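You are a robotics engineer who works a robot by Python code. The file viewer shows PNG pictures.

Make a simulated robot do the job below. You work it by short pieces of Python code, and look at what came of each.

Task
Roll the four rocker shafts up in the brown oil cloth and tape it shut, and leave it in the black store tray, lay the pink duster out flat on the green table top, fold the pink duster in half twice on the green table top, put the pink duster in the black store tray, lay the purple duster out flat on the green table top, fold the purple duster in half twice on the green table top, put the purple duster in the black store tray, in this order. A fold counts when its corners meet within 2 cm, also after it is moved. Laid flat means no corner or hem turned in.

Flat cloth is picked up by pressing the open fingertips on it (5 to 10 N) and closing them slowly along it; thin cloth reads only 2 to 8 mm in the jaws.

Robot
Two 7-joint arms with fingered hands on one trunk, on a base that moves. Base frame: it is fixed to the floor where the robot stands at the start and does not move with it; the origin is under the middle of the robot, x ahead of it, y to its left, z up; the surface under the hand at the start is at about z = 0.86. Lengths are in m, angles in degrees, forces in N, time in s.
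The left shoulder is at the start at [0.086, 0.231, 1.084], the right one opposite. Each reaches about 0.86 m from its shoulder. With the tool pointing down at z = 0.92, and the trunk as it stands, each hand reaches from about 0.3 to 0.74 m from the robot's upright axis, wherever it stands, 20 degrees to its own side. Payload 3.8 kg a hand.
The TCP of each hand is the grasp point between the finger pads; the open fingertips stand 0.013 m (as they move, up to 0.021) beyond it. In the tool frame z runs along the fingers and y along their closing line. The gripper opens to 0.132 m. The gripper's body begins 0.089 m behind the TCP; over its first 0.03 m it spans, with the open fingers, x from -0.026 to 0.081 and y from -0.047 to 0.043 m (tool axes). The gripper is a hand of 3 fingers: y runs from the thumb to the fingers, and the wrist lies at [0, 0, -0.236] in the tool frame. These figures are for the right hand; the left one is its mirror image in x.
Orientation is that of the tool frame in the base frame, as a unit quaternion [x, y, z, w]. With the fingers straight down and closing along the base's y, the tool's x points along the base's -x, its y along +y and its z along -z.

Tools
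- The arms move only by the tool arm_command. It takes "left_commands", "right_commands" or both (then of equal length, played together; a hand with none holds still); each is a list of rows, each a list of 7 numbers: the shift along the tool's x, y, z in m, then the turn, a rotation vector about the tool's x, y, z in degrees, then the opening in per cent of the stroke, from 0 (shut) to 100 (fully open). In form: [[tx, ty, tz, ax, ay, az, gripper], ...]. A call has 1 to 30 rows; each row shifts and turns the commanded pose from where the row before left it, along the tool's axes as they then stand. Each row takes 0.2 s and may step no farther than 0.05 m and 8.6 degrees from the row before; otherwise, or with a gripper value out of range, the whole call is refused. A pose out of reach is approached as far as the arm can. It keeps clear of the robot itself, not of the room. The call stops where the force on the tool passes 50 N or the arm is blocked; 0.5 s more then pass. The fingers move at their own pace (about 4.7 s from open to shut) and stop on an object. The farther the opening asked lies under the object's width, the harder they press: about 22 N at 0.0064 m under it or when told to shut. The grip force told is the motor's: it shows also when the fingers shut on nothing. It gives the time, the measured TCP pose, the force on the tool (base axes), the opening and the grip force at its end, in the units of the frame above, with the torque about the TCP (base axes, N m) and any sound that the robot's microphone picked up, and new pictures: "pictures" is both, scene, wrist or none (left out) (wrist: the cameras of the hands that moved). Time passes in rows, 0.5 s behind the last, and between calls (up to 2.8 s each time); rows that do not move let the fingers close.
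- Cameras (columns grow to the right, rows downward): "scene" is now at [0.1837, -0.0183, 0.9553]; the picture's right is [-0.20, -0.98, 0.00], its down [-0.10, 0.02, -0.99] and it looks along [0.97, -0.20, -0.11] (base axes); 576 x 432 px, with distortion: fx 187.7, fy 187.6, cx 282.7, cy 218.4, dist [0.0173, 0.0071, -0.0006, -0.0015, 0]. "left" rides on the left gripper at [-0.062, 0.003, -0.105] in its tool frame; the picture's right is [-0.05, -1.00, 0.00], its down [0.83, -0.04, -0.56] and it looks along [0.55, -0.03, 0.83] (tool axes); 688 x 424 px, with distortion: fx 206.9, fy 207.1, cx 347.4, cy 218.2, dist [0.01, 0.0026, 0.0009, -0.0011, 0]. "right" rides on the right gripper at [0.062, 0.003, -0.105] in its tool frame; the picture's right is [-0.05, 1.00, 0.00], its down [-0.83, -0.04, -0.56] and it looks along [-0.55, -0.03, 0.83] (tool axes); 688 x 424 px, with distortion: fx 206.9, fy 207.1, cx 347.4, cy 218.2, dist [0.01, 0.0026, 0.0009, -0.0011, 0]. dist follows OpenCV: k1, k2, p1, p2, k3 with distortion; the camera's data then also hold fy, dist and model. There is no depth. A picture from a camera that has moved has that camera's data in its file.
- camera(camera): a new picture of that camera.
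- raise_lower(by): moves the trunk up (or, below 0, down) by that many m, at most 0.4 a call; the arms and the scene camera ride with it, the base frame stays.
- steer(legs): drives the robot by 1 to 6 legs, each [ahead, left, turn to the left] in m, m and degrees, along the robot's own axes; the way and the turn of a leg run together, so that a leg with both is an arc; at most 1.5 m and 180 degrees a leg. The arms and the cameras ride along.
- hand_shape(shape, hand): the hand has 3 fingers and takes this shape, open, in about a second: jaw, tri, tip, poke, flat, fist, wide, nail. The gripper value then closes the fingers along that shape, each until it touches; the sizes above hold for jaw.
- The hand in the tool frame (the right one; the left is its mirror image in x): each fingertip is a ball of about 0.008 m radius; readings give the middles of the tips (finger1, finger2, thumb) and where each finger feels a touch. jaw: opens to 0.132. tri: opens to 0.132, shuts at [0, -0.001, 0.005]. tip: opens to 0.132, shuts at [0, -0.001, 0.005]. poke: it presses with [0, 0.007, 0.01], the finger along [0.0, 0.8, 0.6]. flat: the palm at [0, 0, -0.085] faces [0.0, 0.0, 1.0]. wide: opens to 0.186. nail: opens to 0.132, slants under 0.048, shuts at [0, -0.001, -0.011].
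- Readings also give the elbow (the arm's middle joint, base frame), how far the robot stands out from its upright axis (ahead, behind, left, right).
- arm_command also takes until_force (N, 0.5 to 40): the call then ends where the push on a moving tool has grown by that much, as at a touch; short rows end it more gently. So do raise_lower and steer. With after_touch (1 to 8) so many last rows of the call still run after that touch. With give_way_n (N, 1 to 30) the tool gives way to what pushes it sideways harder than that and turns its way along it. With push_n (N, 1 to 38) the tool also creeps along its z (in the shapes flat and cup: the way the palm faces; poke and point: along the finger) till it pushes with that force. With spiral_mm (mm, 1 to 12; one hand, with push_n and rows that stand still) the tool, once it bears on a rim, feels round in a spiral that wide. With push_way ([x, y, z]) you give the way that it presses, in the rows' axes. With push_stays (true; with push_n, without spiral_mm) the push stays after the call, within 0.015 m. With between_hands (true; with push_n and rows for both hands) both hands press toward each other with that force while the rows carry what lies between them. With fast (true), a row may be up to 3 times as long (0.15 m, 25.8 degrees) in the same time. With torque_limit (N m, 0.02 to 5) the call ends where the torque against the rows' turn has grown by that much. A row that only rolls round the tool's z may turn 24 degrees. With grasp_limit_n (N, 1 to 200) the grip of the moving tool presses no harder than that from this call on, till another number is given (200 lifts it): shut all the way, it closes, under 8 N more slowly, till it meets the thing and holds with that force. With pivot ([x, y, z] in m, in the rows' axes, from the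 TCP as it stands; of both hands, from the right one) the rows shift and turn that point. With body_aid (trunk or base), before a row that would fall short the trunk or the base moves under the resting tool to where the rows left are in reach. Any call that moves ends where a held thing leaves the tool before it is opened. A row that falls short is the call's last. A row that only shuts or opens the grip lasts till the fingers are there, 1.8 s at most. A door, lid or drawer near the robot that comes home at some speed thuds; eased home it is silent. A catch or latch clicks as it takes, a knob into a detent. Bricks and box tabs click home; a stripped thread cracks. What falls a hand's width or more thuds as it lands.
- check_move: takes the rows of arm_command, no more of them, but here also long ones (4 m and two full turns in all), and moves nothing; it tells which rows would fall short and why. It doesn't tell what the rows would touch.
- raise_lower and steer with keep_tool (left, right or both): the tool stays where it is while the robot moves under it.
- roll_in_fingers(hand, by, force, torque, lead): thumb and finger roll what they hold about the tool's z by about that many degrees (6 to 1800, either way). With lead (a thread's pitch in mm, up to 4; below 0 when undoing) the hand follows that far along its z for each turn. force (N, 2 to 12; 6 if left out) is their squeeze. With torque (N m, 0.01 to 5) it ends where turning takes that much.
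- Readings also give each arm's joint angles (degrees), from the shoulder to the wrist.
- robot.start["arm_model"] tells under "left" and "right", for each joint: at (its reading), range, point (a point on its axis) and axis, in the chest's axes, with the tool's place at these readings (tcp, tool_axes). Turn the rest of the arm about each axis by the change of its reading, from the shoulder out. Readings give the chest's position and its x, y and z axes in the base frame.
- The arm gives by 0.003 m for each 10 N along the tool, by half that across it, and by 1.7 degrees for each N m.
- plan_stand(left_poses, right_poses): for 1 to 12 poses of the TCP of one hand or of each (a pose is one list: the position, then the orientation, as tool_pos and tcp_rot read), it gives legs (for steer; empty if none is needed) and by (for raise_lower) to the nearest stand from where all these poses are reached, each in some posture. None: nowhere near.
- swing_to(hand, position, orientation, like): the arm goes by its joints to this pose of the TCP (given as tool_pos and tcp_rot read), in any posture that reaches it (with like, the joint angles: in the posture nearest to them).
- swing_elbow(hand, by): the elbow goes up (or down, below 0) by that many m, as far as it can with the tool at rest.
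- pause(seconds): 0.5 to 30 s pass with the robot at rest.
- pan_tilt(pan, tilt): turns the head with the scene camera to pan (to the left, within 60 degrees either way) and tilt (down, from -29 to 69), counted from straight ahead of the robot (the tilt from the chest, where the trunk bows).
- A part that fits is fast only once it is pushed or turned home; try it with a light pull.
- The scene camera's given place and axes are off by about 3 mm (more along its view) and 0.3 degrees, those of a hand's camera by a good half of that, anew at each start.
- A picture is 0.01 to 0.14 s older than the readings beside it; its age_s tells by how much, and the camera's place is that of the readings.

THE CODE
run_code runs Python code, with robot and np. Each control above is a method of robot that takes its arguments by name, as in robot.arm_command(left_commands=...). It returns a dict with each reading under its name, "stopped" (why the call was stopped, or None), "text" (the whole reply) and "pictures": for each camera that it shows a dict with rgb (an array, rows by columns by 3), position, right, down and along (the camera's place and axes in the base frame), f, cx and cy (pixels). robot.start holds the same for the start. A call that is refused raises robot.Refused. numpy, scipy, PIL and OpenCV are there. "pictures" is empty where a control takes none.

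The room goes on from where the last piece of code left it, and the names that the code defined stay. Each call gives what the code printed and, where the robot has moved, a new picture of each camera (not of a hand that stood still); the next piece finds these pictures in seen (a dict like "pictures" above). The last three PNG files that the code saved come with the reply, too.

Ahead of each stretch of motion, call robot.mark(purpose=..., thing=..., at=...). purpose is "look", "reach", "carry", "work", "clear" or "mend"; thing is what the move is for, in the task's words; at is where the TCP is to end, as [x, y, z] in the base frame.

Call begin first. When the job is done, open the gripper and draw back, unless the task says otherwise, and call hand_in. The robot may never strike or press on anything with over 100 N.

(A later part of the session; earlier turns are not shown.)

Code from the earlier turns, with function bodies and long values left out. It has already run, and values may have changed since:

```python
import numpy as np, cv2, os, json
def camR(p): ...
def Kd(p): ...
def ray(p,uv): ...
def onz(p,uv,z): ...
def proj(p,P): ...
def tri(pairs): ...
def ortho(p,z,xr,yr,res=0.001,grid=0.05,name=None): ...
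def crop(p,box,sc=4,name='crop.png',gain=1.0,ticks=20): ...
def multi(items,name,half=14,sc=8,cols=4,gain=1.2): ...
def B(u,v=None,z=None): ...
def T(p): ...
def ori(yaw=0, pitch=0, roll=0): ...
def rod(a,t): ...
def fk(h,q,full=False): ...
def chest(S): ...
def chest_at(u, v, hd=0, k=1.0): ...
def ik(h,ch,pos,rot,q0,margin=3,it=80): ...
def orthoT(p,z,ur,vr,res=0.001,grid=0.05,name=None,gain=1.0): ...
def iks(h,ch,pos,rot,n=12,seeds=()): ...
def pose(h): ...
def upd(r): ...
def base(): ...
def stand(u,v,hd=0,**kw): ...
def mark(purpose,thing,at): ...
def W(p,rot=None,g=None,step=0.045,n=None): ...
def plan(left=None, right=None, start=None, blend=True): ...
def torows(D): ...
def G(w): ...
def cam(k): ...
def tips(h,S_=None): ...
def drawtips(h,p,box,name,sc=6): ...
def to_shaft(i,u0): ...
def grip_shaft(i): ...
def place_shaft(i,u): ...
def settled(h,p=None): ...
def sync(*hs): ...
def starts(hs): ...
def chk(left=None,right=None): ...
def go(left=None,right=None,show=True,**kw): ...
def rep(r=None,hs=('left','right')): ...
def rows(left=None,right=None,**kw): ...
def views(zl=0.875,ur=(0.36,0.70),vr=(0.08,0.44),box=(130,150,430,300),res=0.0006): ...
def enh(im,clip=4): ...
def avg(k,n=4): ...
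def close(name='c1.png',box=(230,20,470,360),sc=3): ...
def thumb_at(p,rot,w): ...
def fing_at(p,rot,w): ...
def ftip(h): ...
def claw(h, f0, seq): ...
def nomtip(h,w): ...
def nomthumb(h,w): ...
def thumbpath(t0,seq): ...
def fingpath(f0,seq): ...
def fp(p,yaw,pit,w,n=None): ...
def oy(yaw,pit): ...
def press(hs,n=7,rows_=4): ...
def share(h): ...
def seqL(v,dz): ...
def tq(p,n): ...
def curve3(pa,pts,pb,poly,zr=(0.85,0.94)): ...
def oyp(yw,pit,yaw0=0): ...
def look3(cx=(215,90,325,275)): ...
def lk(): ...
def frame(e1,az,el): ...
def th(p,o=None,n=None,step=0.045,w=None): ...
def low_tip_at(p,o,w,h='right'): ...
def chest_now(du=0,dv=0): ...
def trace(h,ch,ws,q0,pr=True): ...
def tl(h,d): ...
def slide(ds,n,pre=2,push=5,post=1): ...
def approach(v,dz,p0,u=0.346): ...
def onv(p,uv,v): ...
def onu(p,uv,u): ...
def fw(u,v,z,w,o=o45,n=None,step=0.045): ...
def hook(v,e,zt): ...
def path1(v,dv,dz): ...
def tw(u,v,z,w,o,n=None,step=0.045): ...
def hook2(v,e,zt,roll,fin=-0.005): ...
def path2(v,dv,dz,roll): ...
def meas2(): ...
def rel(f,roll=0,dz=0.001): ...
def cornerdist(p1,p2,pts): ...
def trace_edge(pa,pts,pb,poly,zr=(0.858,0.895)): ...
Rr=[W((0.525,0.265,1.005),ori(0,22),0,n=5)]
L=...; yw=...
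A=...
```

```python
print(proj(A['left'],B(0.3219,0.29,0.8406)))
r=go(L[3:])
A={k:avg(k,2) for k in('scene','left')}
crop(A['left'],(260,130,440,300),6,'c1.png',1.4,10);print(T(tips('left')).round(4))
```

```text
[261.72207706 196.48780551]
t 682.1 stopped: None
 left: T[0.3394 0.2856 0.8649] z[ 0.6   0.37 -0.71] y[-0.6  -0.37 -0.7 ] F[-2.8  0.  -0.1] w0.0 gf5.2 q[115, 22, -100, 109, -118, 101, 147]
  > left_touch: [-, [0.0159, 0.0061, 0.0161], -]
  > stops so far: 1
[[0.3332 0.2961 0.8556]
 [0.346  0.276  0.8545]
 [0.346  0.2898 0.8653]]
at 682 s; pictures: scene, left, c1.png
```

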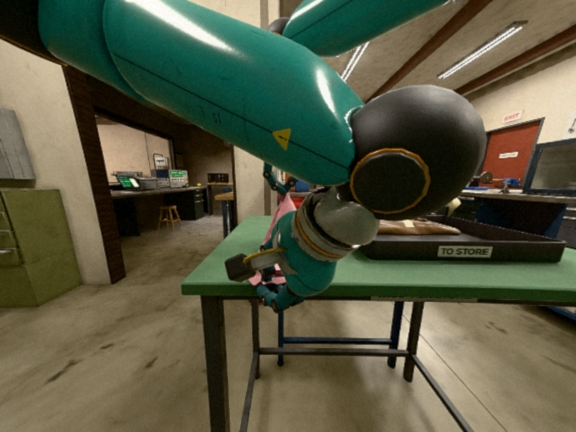

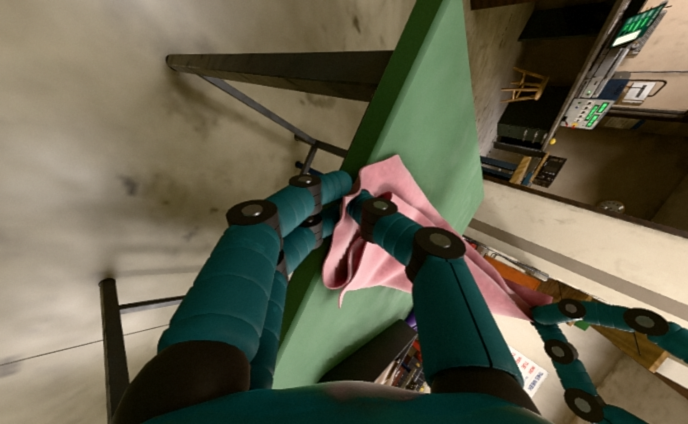

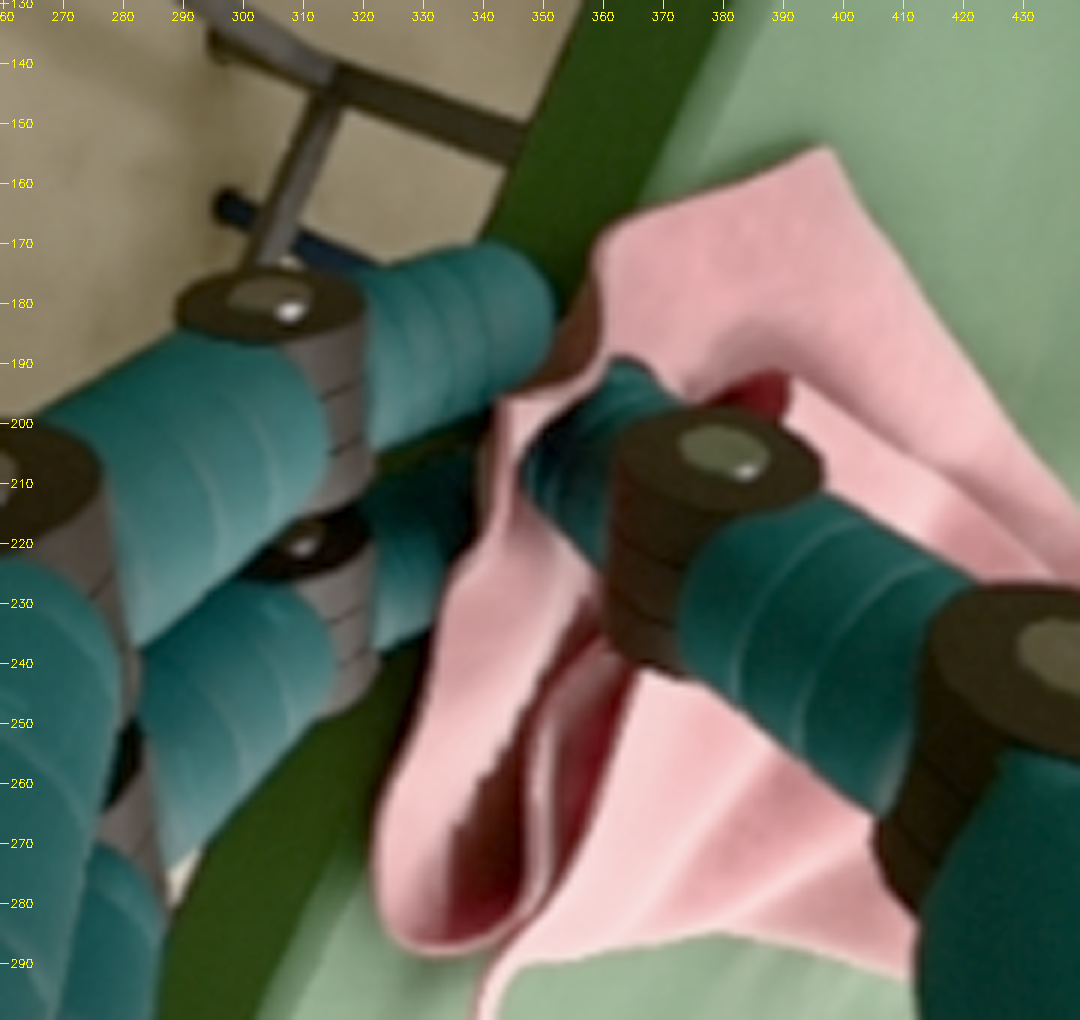

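```python
sync()
mark('mend','pink duster',(0.31,0.41,0.88))
L=[W((0.325,0.287,0.872),oy(32,45),0,n=2),W((0.298,0.30,0.877),oy(28,40),0,n=3),W((0.305,0.40,0.882),oy(0,35),0,n=8)]
Rr=[W((0.515,0.262,1.003),None,0,n=2),W((0.487,0.25,0.998),ori(0,18),0,n=3),W((0.482,0.235,0.995),ori(0,16),0,n=8)]
if chk(L,Rr): r=go(L,Rr)
A={k:avg(k,2) for k in('scene','left','right')}
crop(A['scene'],(180,180,360,330),6,'c3.png',1.4,10);crop(A['left'],(260,170,460,400),4,'c1.png',1.4,10);
```

```text
13 ['every row is in reach']
t 685.2 stopped: None
 left: T[0.3057 0.3994 0.882 ] z[ 0.58 -0.   -0.82] y[-0.82  0.   -0.58] F[ 0.4 -0.9 -0.6] w0.0 gf9.8 q[116, 60, -108, 143, -136, 77, 119]
 right: T[0.4818 0.2348 0.995 ] z[ 0.27 -0.   -0.96] y[0. 1. 0.] F[ 0.1 -0.2 -0.1] w0.0033 gf22.8 q[125, 41, -93, 79, 98, -75, -25]
  > stops so far: 1
at 686 s; pictures: scene, right, left, c3.png, c1.png
```

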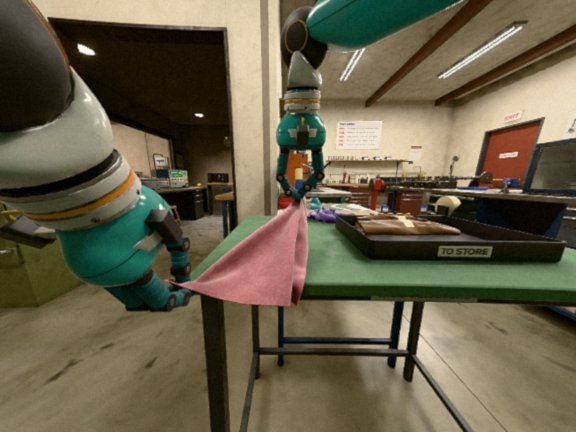

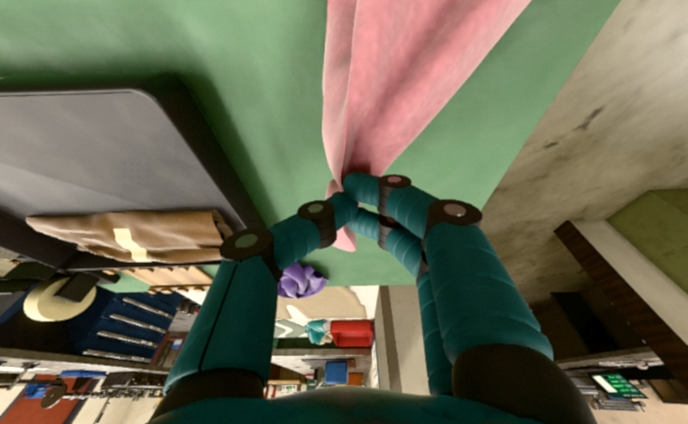

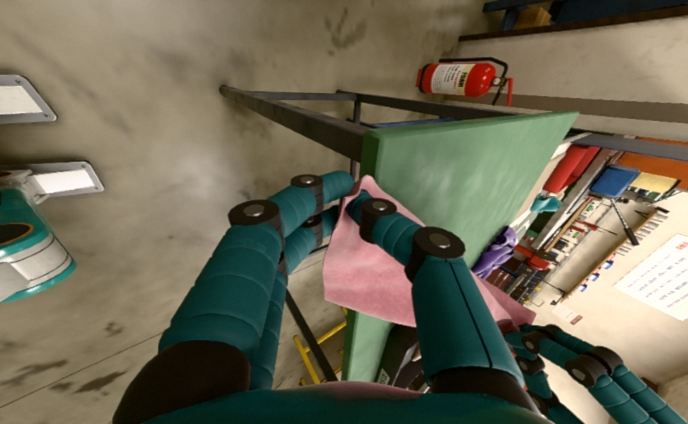

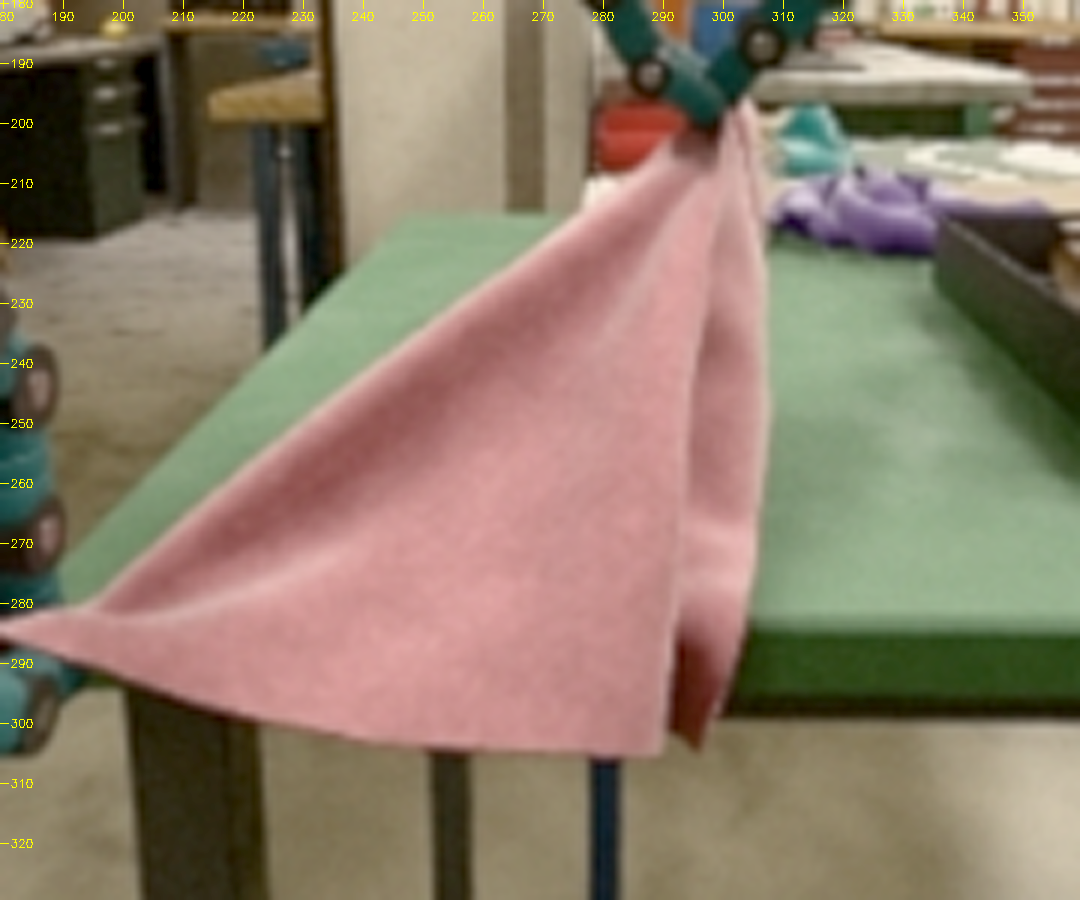

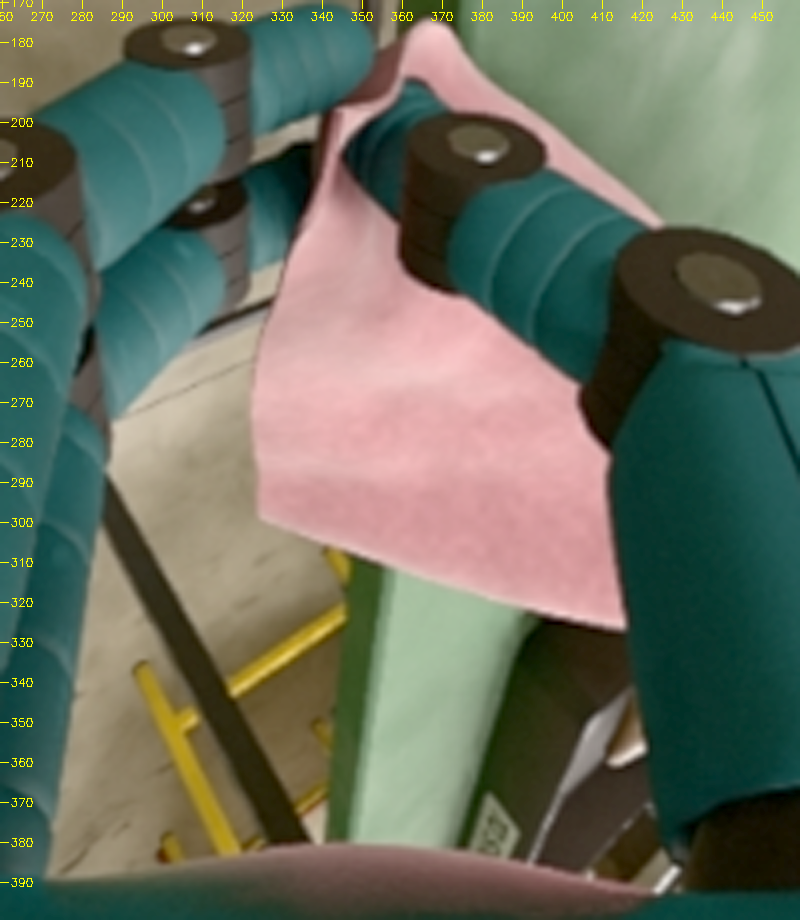

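```python
mark('mend','pink duster',(0.385,0.16,1.02))
L=[W((0.30,0.385,0.888),None,0,n=6)]
Rr=[W((0.385,0.175,1.025),ori(0,5),0,n=6)]
if chk(L,Rr): r=go(L,Rr)
A={k:avg(k,2) for k in('scene','left','right')}
crop(A['scene'],(180,160,400,350),5,'c3.png',1.4,10);
```

```text
6 ['every row is in reach']
t 687.6 stopped: None
 left: T[0.3005 0.3843 0.8884] z[ 0.58  0.   -0.82] y[-0.82  0.   -0.58] F[ 0.5 -0.6 -0.1] w0.0 gf10.2 q[119, 57, -107, 143, -133, 78, 122]
 right: T[0.3851 0.1755 1.0247] z[ 0.09 -0.   -1.  ] y[-0.  1. -0.] F[ 0.2 -0.1 -0.5] w0.003 gf22.8 q[128, 56, -90, 98, 108, -83, -22]
  > stops so far: 1
at 690 s; pictures: scene, right, left, c3.png
```

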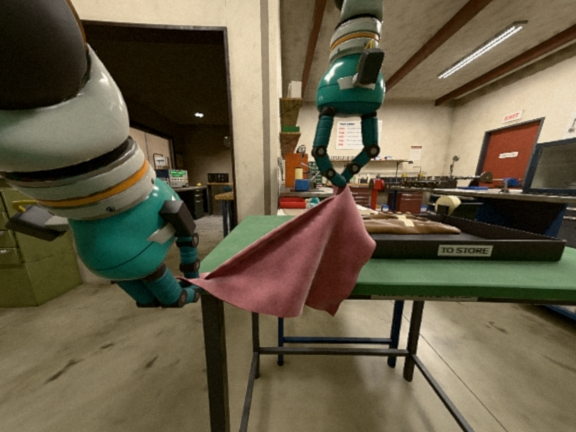

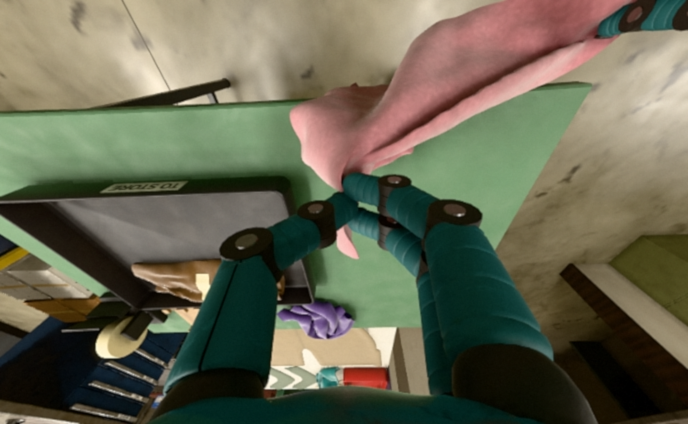

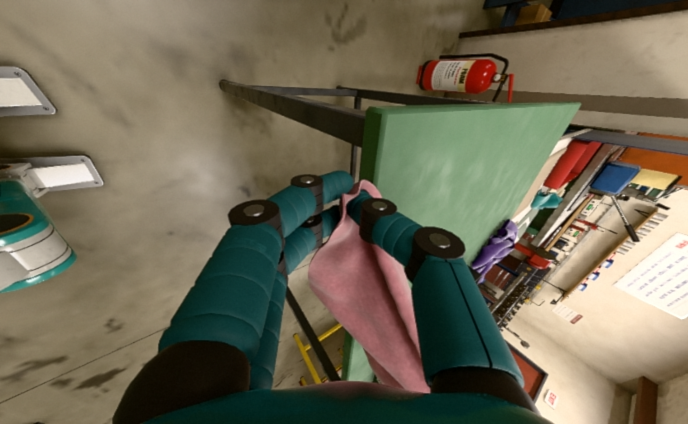

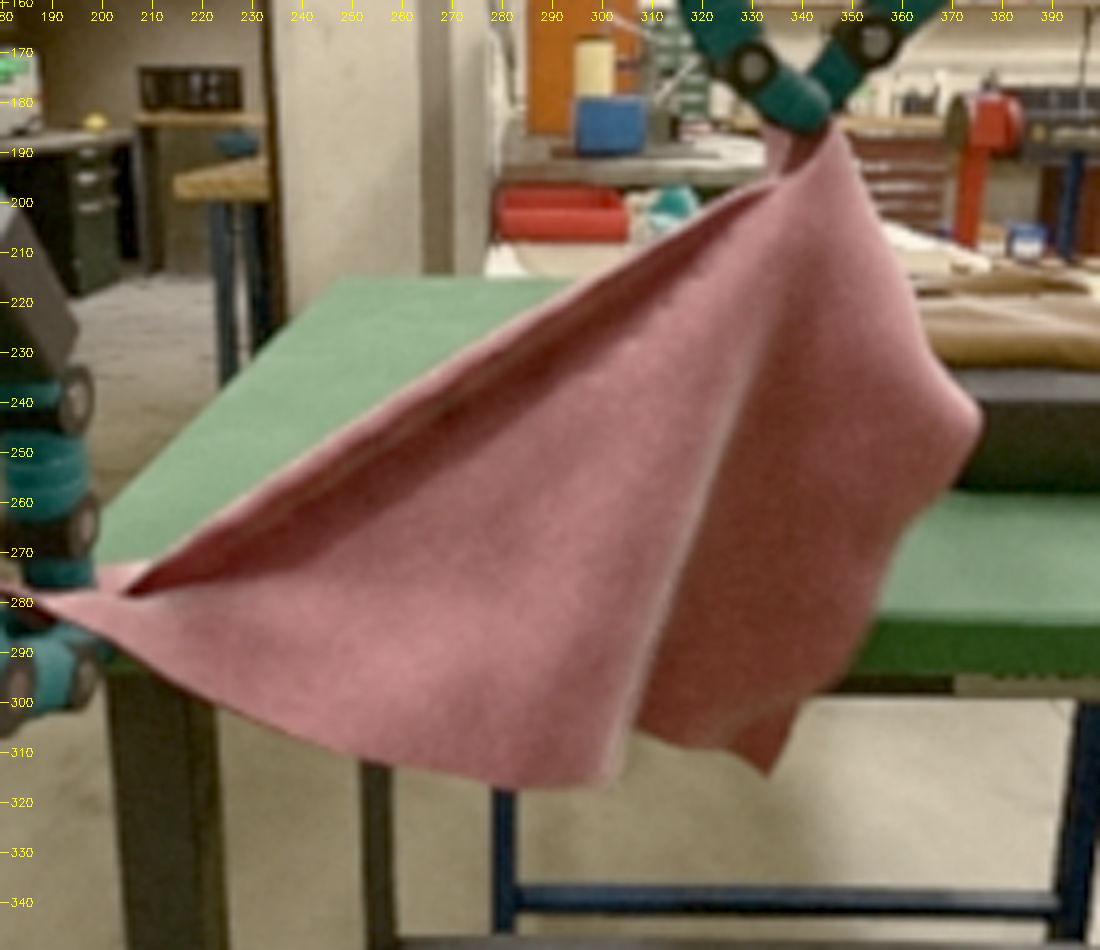

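```python
mark('mend','pink duster',(0.518,0.24,0.93))
L=[W((0.31,0.395,0.884),None,0,n=4),W((0.330,0.422,0.878),None,0,n=4)]
Rr=[W((0.455,0.205,0.985),ori(0,10),0,n=4),W((0.515,0.24,0.93),ori(0,18),0,n=4)]
if chk(L,Rr): r=go(L,Rr)
A={k:avg(k,2) for k in('scene','left','right')}
crop(A['scene'],(160,200,380,330),6,'c3.png',1.4,10);
```

```text
8 ['every row is in reach']
t 691.7 stopped: None
 left: T[0.3307 0.4218 0.8786] z[ 0.58  0.   -0.82] y[-0.82 -0.   -0.58] F[ 0.2 -0.8 -0.3] w0.0 gf9.7 q[116, 65, -109, 140, -137, 71, 114]
 right: T[0.5148 0.2399 0.9294] z[ 0.31 -0.   -0.95] y[ 0.  1. -0.] F[ 0.1 -0.5  0. ] w0.003 gf22.0 q[119, 36, -95, 73, 92, -69, -26]
  > stops so far: 1
at 692 s; pictures: scene, right, left, c3.png
```

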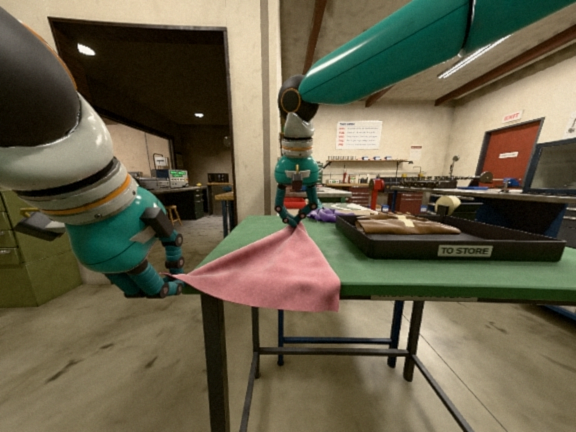

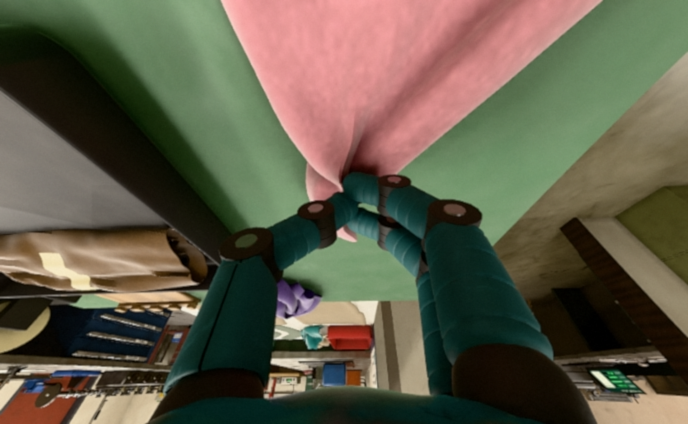

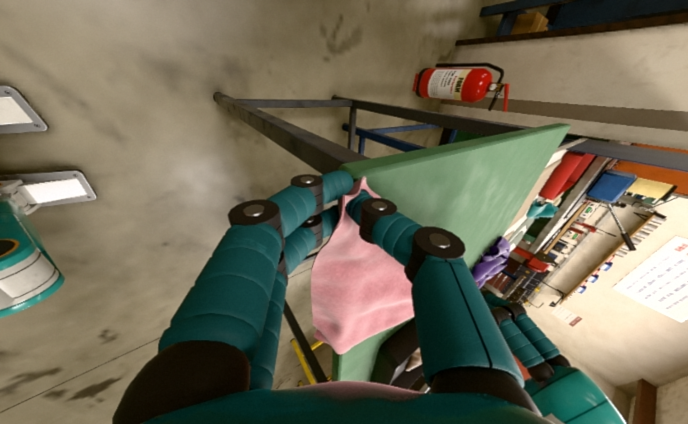

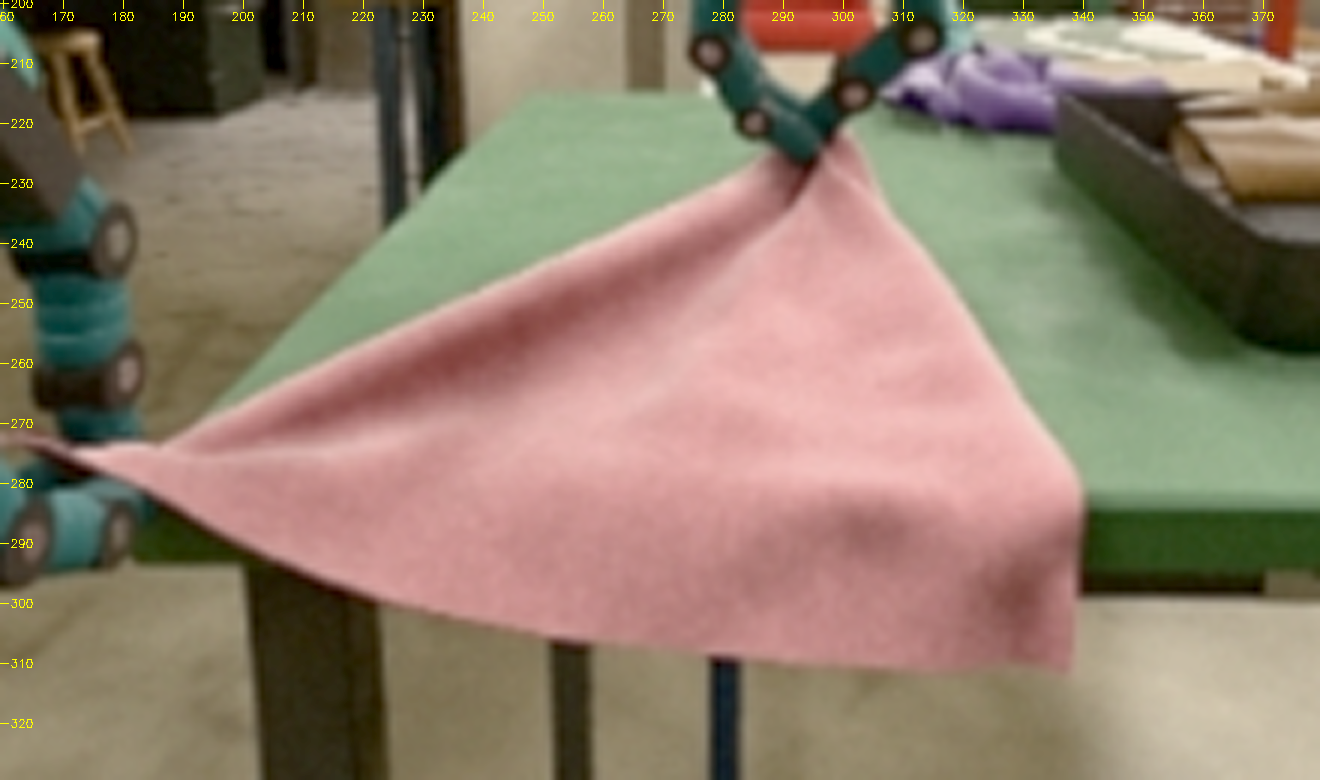

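```python
print(pose('left'),pose('right'),base())
```

```text
(array([0.33069808, 0.42183808, 0.8786    ]), Rotation.from_matrix(array([[-1.69811057e-01, -8.05264532e-01,  5.68078550e-01],
                            [-9.85476429e-01,  1.39133627e-01, -9.73552319e-02],
                            [-6.42113654e-04, -5.76360016e-01, -8.17195644e-01]]))) (array([0.51482283, 0.23988508, 0.9294    ]), Rotation.from_matrix(array([[-0.93741536,  0.17587716,  0.30053232],
                            [ 0.16663499,  0.98440835, -0.05632918],
                            [-0.30575355, -0.00272464, -0.95210679]]))) (array([-0.1202,  0.2594]), np.float64(0.6))
at 692 s; pictures: none, as the robot has not moved
```

```python
A={k:avg(k,3) for k in('scene','left','right')}
crop(A['scene'],(140,150,440,360),4,'c1.png',1.4,20)
crop(A['left'],(0,0,688,424),2,'c2.png',1.3,40)
crop(A['right'],(0,0,688,424),2,'c3.png',1.3,40)
print(T(A['scene']['position']),T(A['left']['position']),T(A['right']['position']))
```

```text
[0.07789668 0.26443025 1.0216    ] [0.26810044 0.48329079 0.9626    ] [0.42466164 0.24232    1.0102    ]
at 692 s; pictures: c1.png, c2.png, c3.png
```

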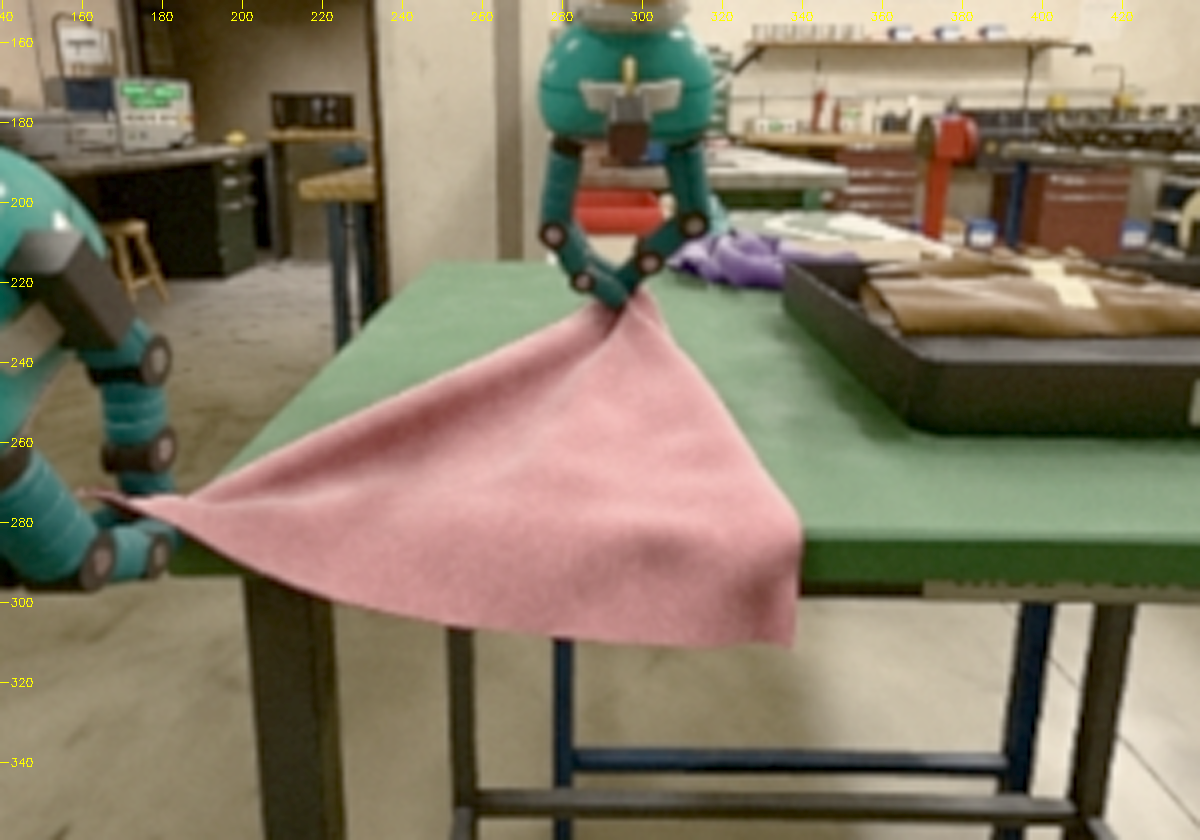

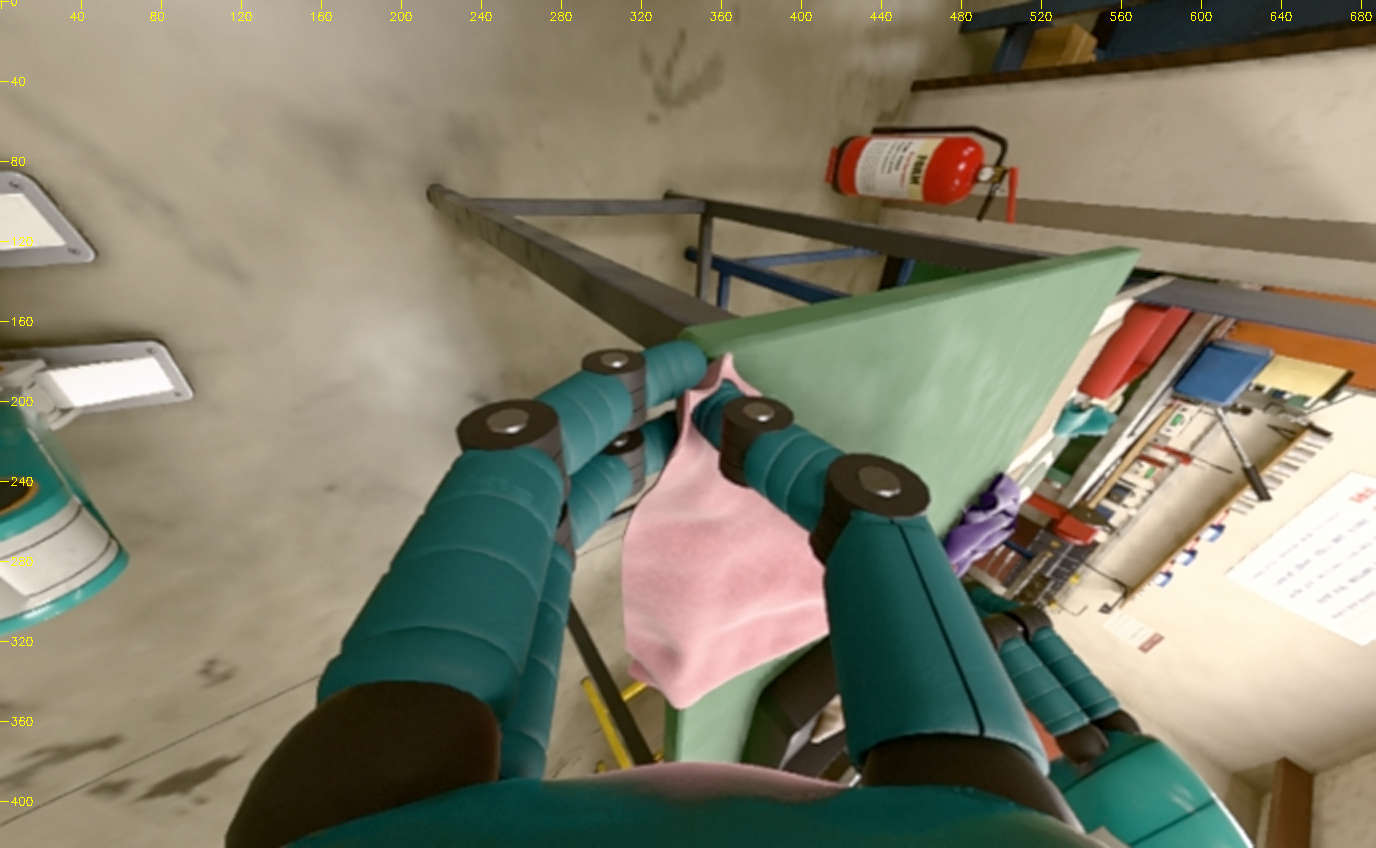

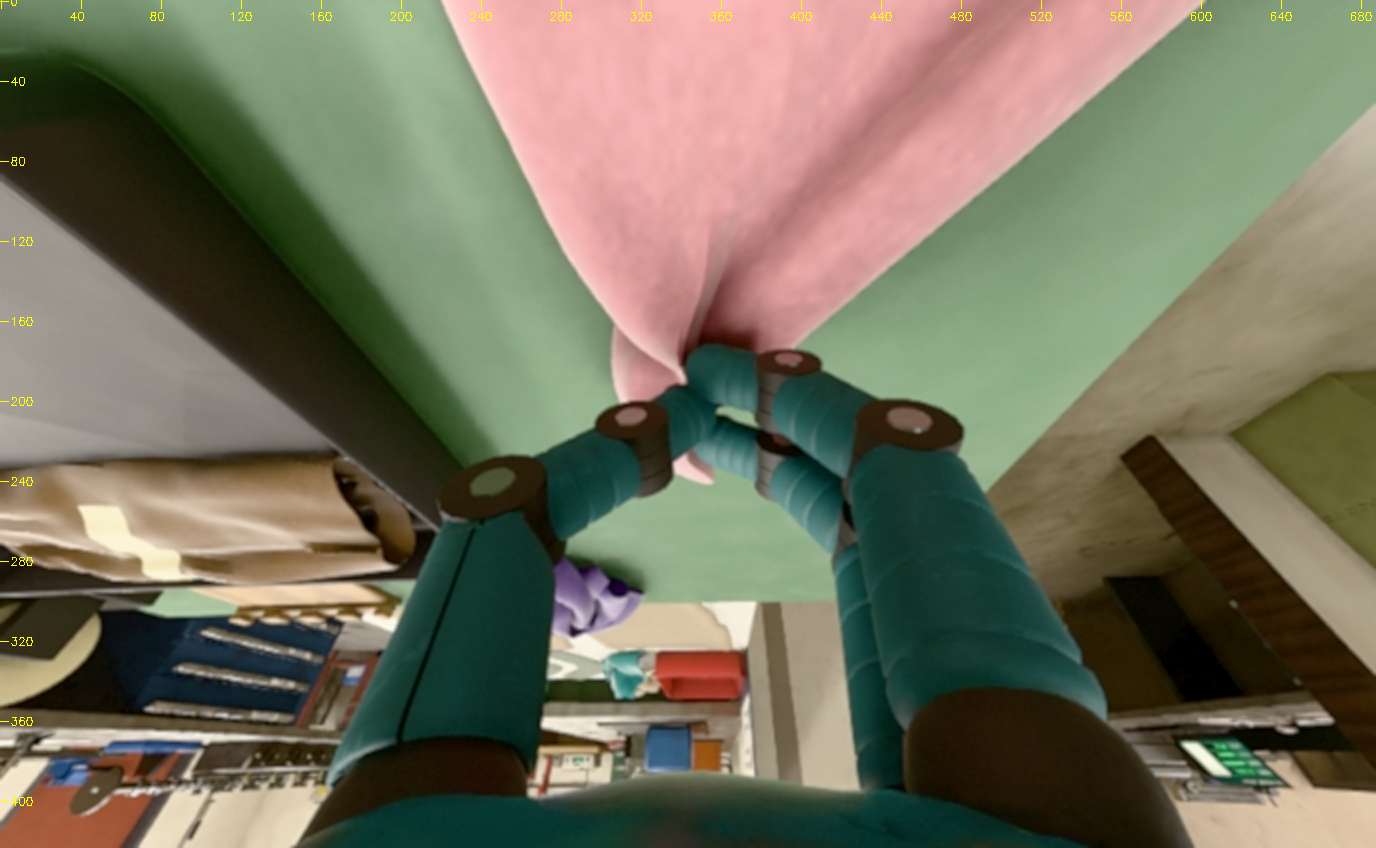

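```python
sync('left','right')
mark('mend','pink duster',(0.541,0.250,0.888))
r=go([W((0.338,0.418,0.884),None,None,n=6)],[W((0.541,0.250,0.888),None,None,n=6)])
p=avg('scene',3);crop(p,(140,190,400,340),4,'c1.png',1.4,20)
q=cam('left');crop(q,(240,150,480,400),4,'c2.png',1.3,20)
```

```text
t 693.9 stopped: None
 left: T[0.3379 0.4175 0.8833] z[ 0.58  0.   -0.82] y[-0.82 -0.   -0.58] F[ 0.3 -0.7 -0.6] w0.0 gf10.1 q[117, 65, -108, 139, -135, 71, 112]
 right: T[0.5412 0.2505 0.8884] z[ 0.31 -0.   -0.95] y[ 0.  1. -0.] F[ 0.2 -0.5  0.2] w0.003 gf22.3 q[115, 30, -96, 61, 92, -66, -31]
  > stops so far: 1
at 694 s; pictures: scene, right, left, c1.png, c2.png
```

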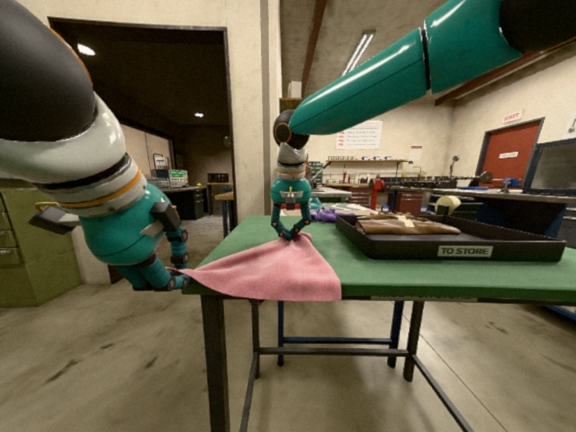

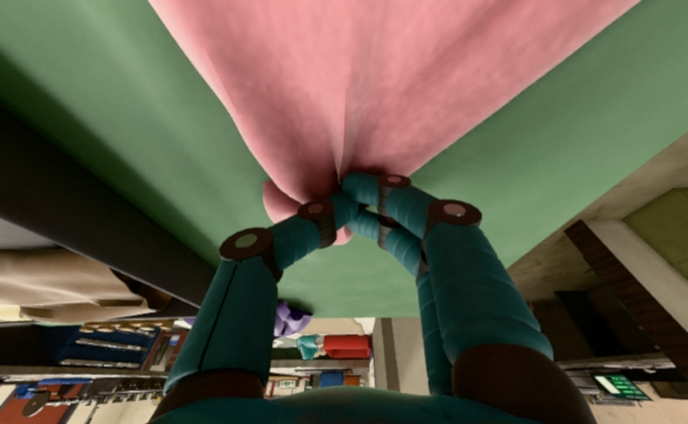

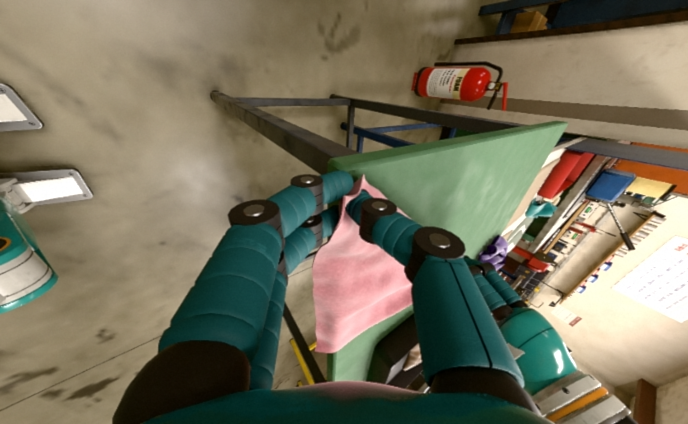

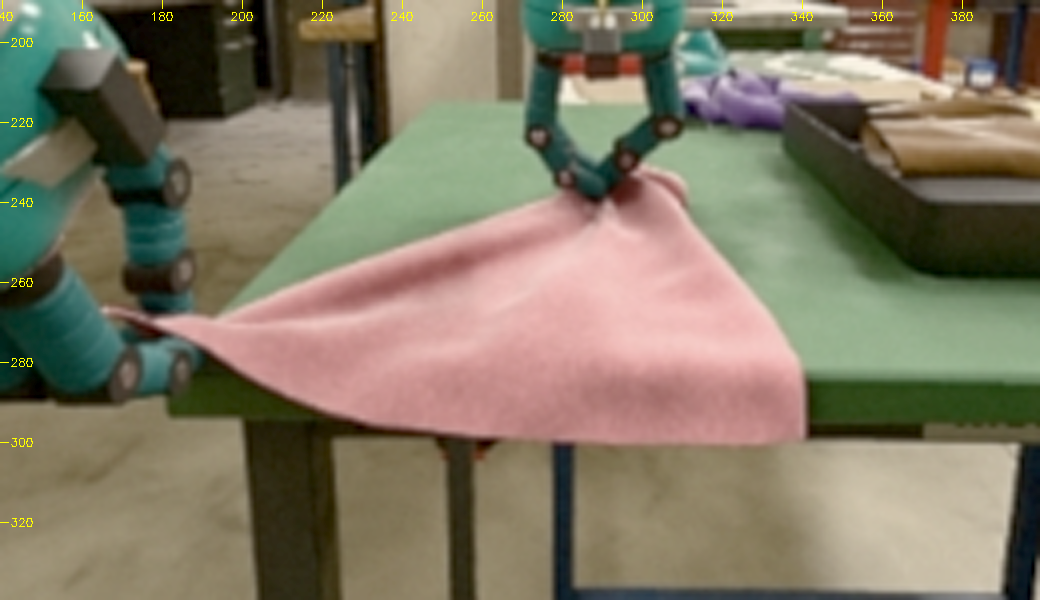

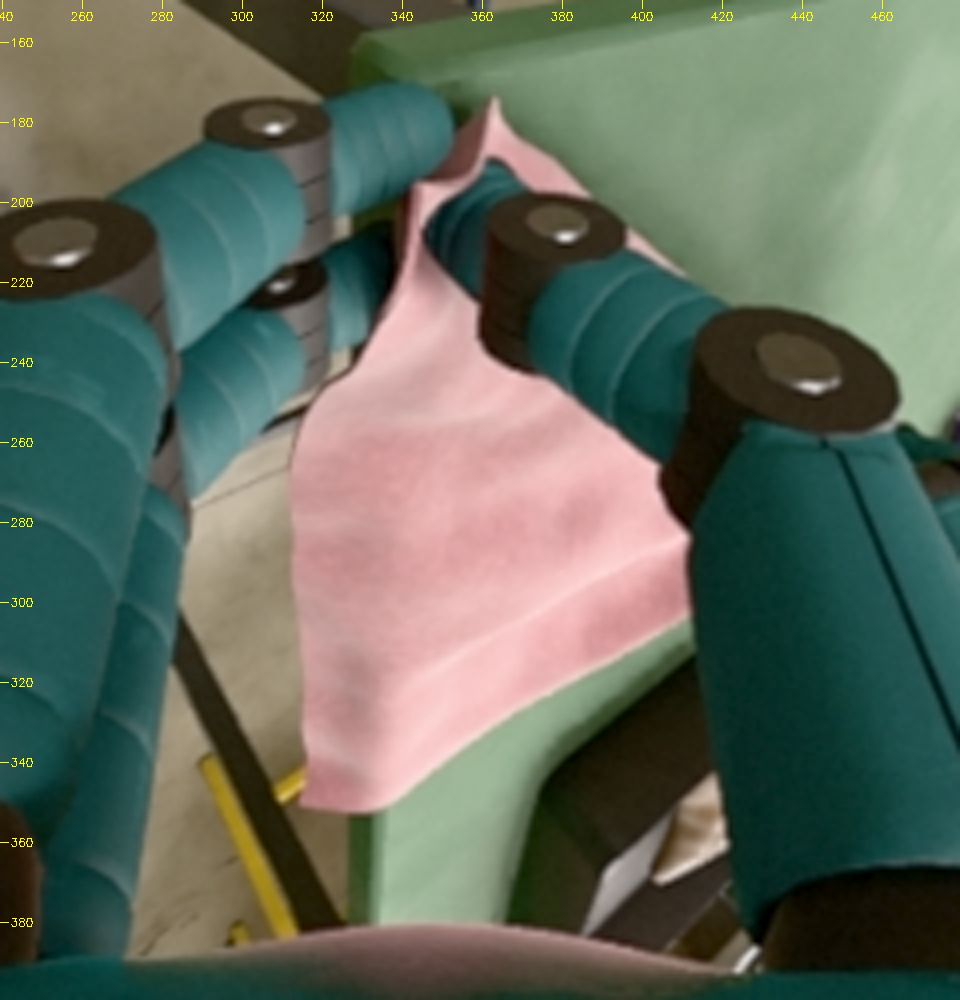

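```python
x,e=tri([(p,(340.7,299)),(q,(315,351))]);print(T(x),e)
print(onu(p,(340.7,284.5),0.3595), T(onz(p,(350,284.7),0.8605)))
print(T(onz(q,(335,351),0.8565)))
for uv in [(300,300),(260,298.5)]: print(onu(p,uv,0.335))
```

```text
[0.3295576  0.17956111 0.84509697] [0.0005, 0.0005]
[0.3595     0.17102501 0.85136286] [0.34407855 0.16173428 0.8605    ]
[0.35316222 0.17162415 0.8565    ]
[0.335      0.23980974 0.83966786]
[0.335      0.30118286 0.84200288]
at 694 s; pictures: none, as the robot has not moved
```

```python
sync('right')
mark('mend','pink duster',(0.32,0.195,0.91))
o45=ori(90,45)
ws=[W((0.541,0.250,0.890),None,G(0.03),n=4),W((0.53,0.245,0.935),ori(10,20),G(0.05),n=3),W((0.43,0.215,0.975),ori(55,35),G(0.066)),fw(0.315,0.197,0.905,0.066,o45),fw(0.308,0.197,0.872,0.066,o45,n=2)]
if chk(None,ws):
    r=go(None,ws)
    p=avg('scene',3);crop(p,(140,190,420,360),4,'c1.png',1.4,20)
    q=cam('right');crop(q,(220,80,500,330),4,'c2.png',1.3,20)
    print(ftip('right'))
```

```text
20 ['every row is in reach']
t 699.0 stopped: None
 right: T[0.3333 0.1971 0.9047] z[ 0.71  0.   -0.71] y[-0.71 -0.   -0.71] F[ 0.4 -0.9  0.1] w0.0651 gf0.0 q[128, 42, -115, 137, 43, -79, -44]
  > stops so far: 1
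(array([0.30818269, 0.19640223, 0.87281292]), array([0.36558437, 0.19719682, 0.9315139 ]))
at 699 s; pictures: scene, right, c1.png, c2.png
```

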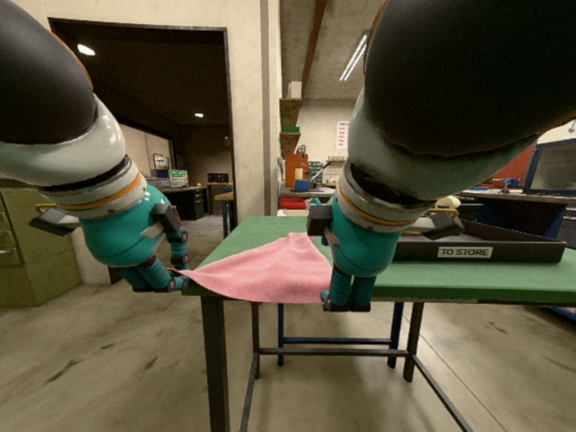

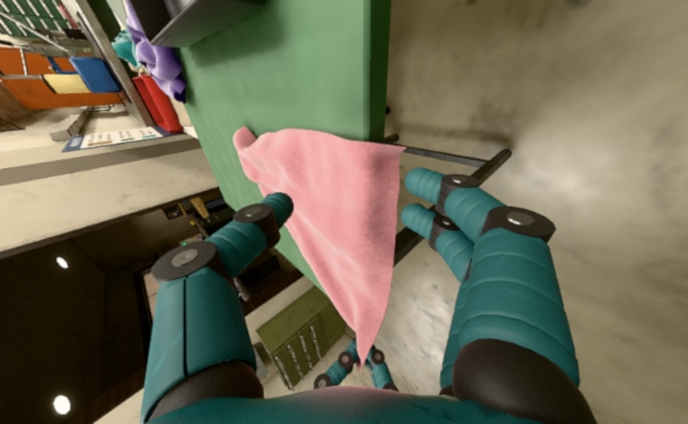

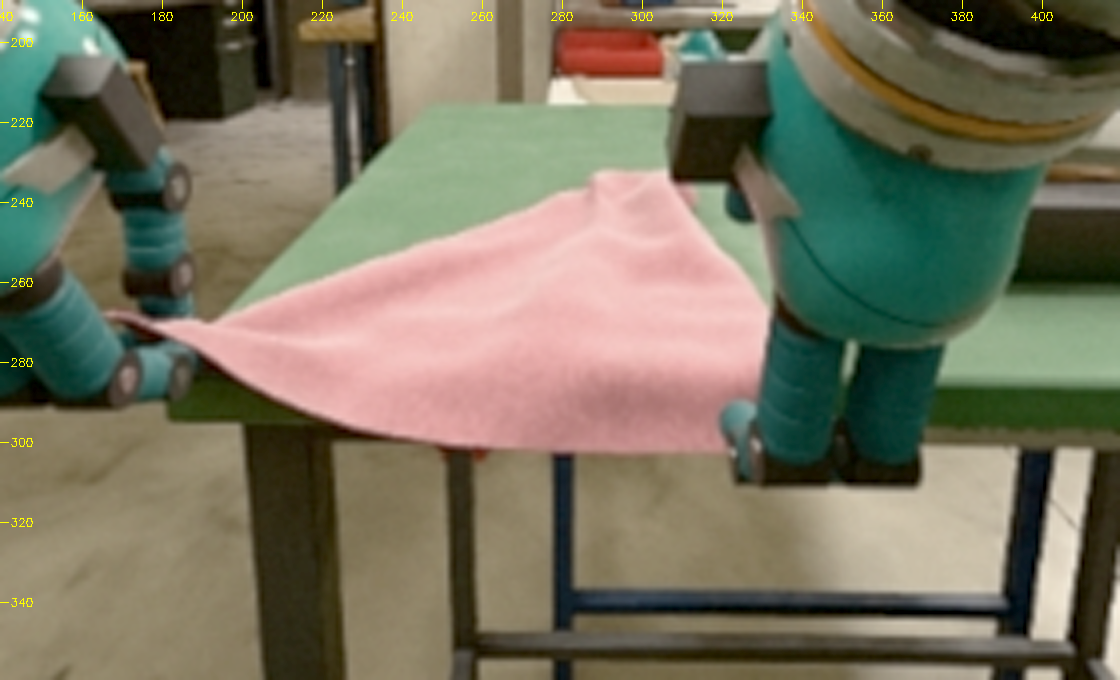

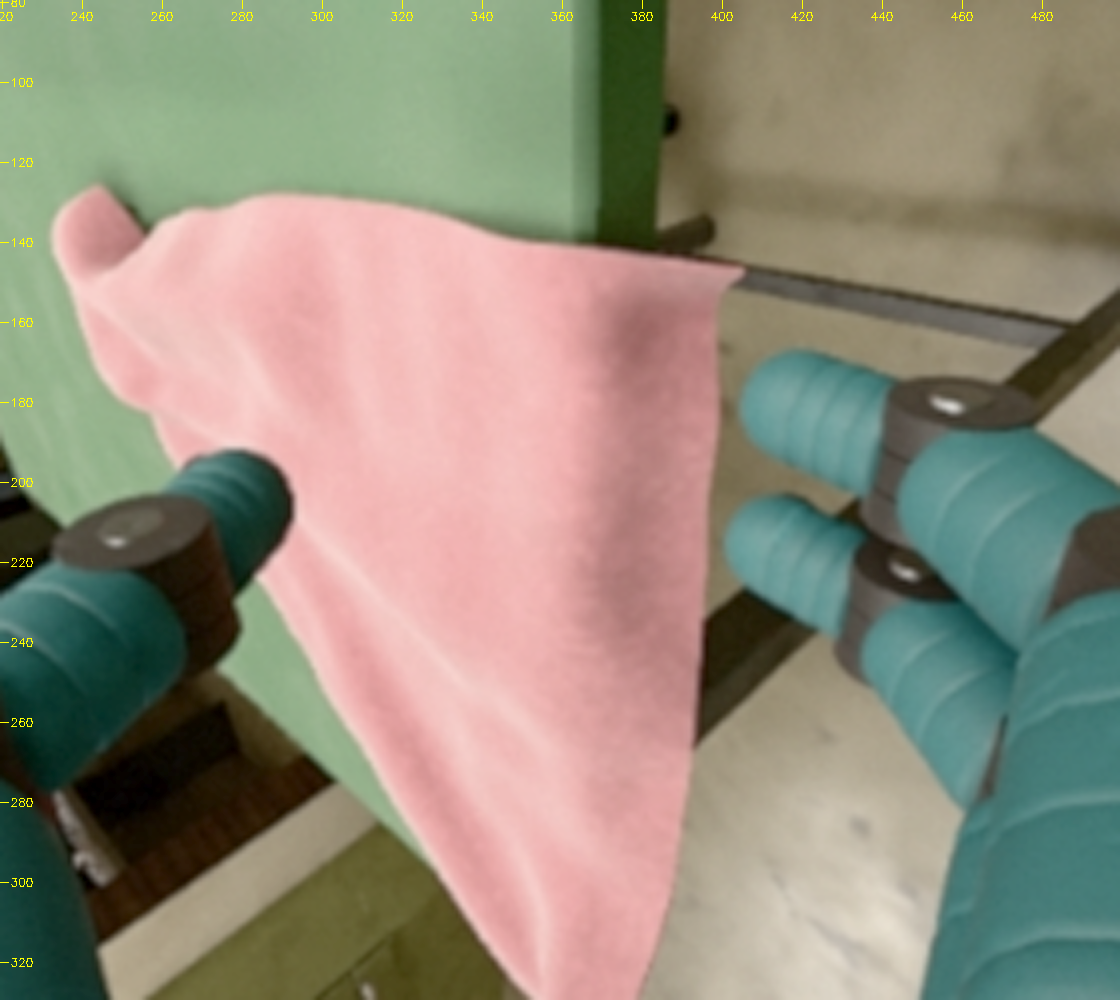

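```python
l=cam('left');crop(l,(260,280,400,400),6,'c1.png',1.3,10)
print(T(onz(q,(368,140),0.8605)),onu(q,(368,140),0.3595),onu(q,(384,142),0.3595))
for z in(0.84,0.845,0.85): print(T(onz(q,(405.5,146.5),z)),T(onz(q,(399,180),z)))
```

```text
[0.35566902 0.16996525 0.8605    ] [0.3595     0.17137902 0.8559826 ] [0.3595     0.17687673 0.83634422]
[0.33771864 0.17626855 0.84      ] [0.34042749 0.20290868 0.84      ]
[0.33477653 0.17470788 0.845     ] [0.33738586 0.20036931 0.845     ]
[0.33183442 0.1731472  0.85      ] [0.33434424 0.19782994 0.85      ]
at 699 s; pictures: c1.png
```

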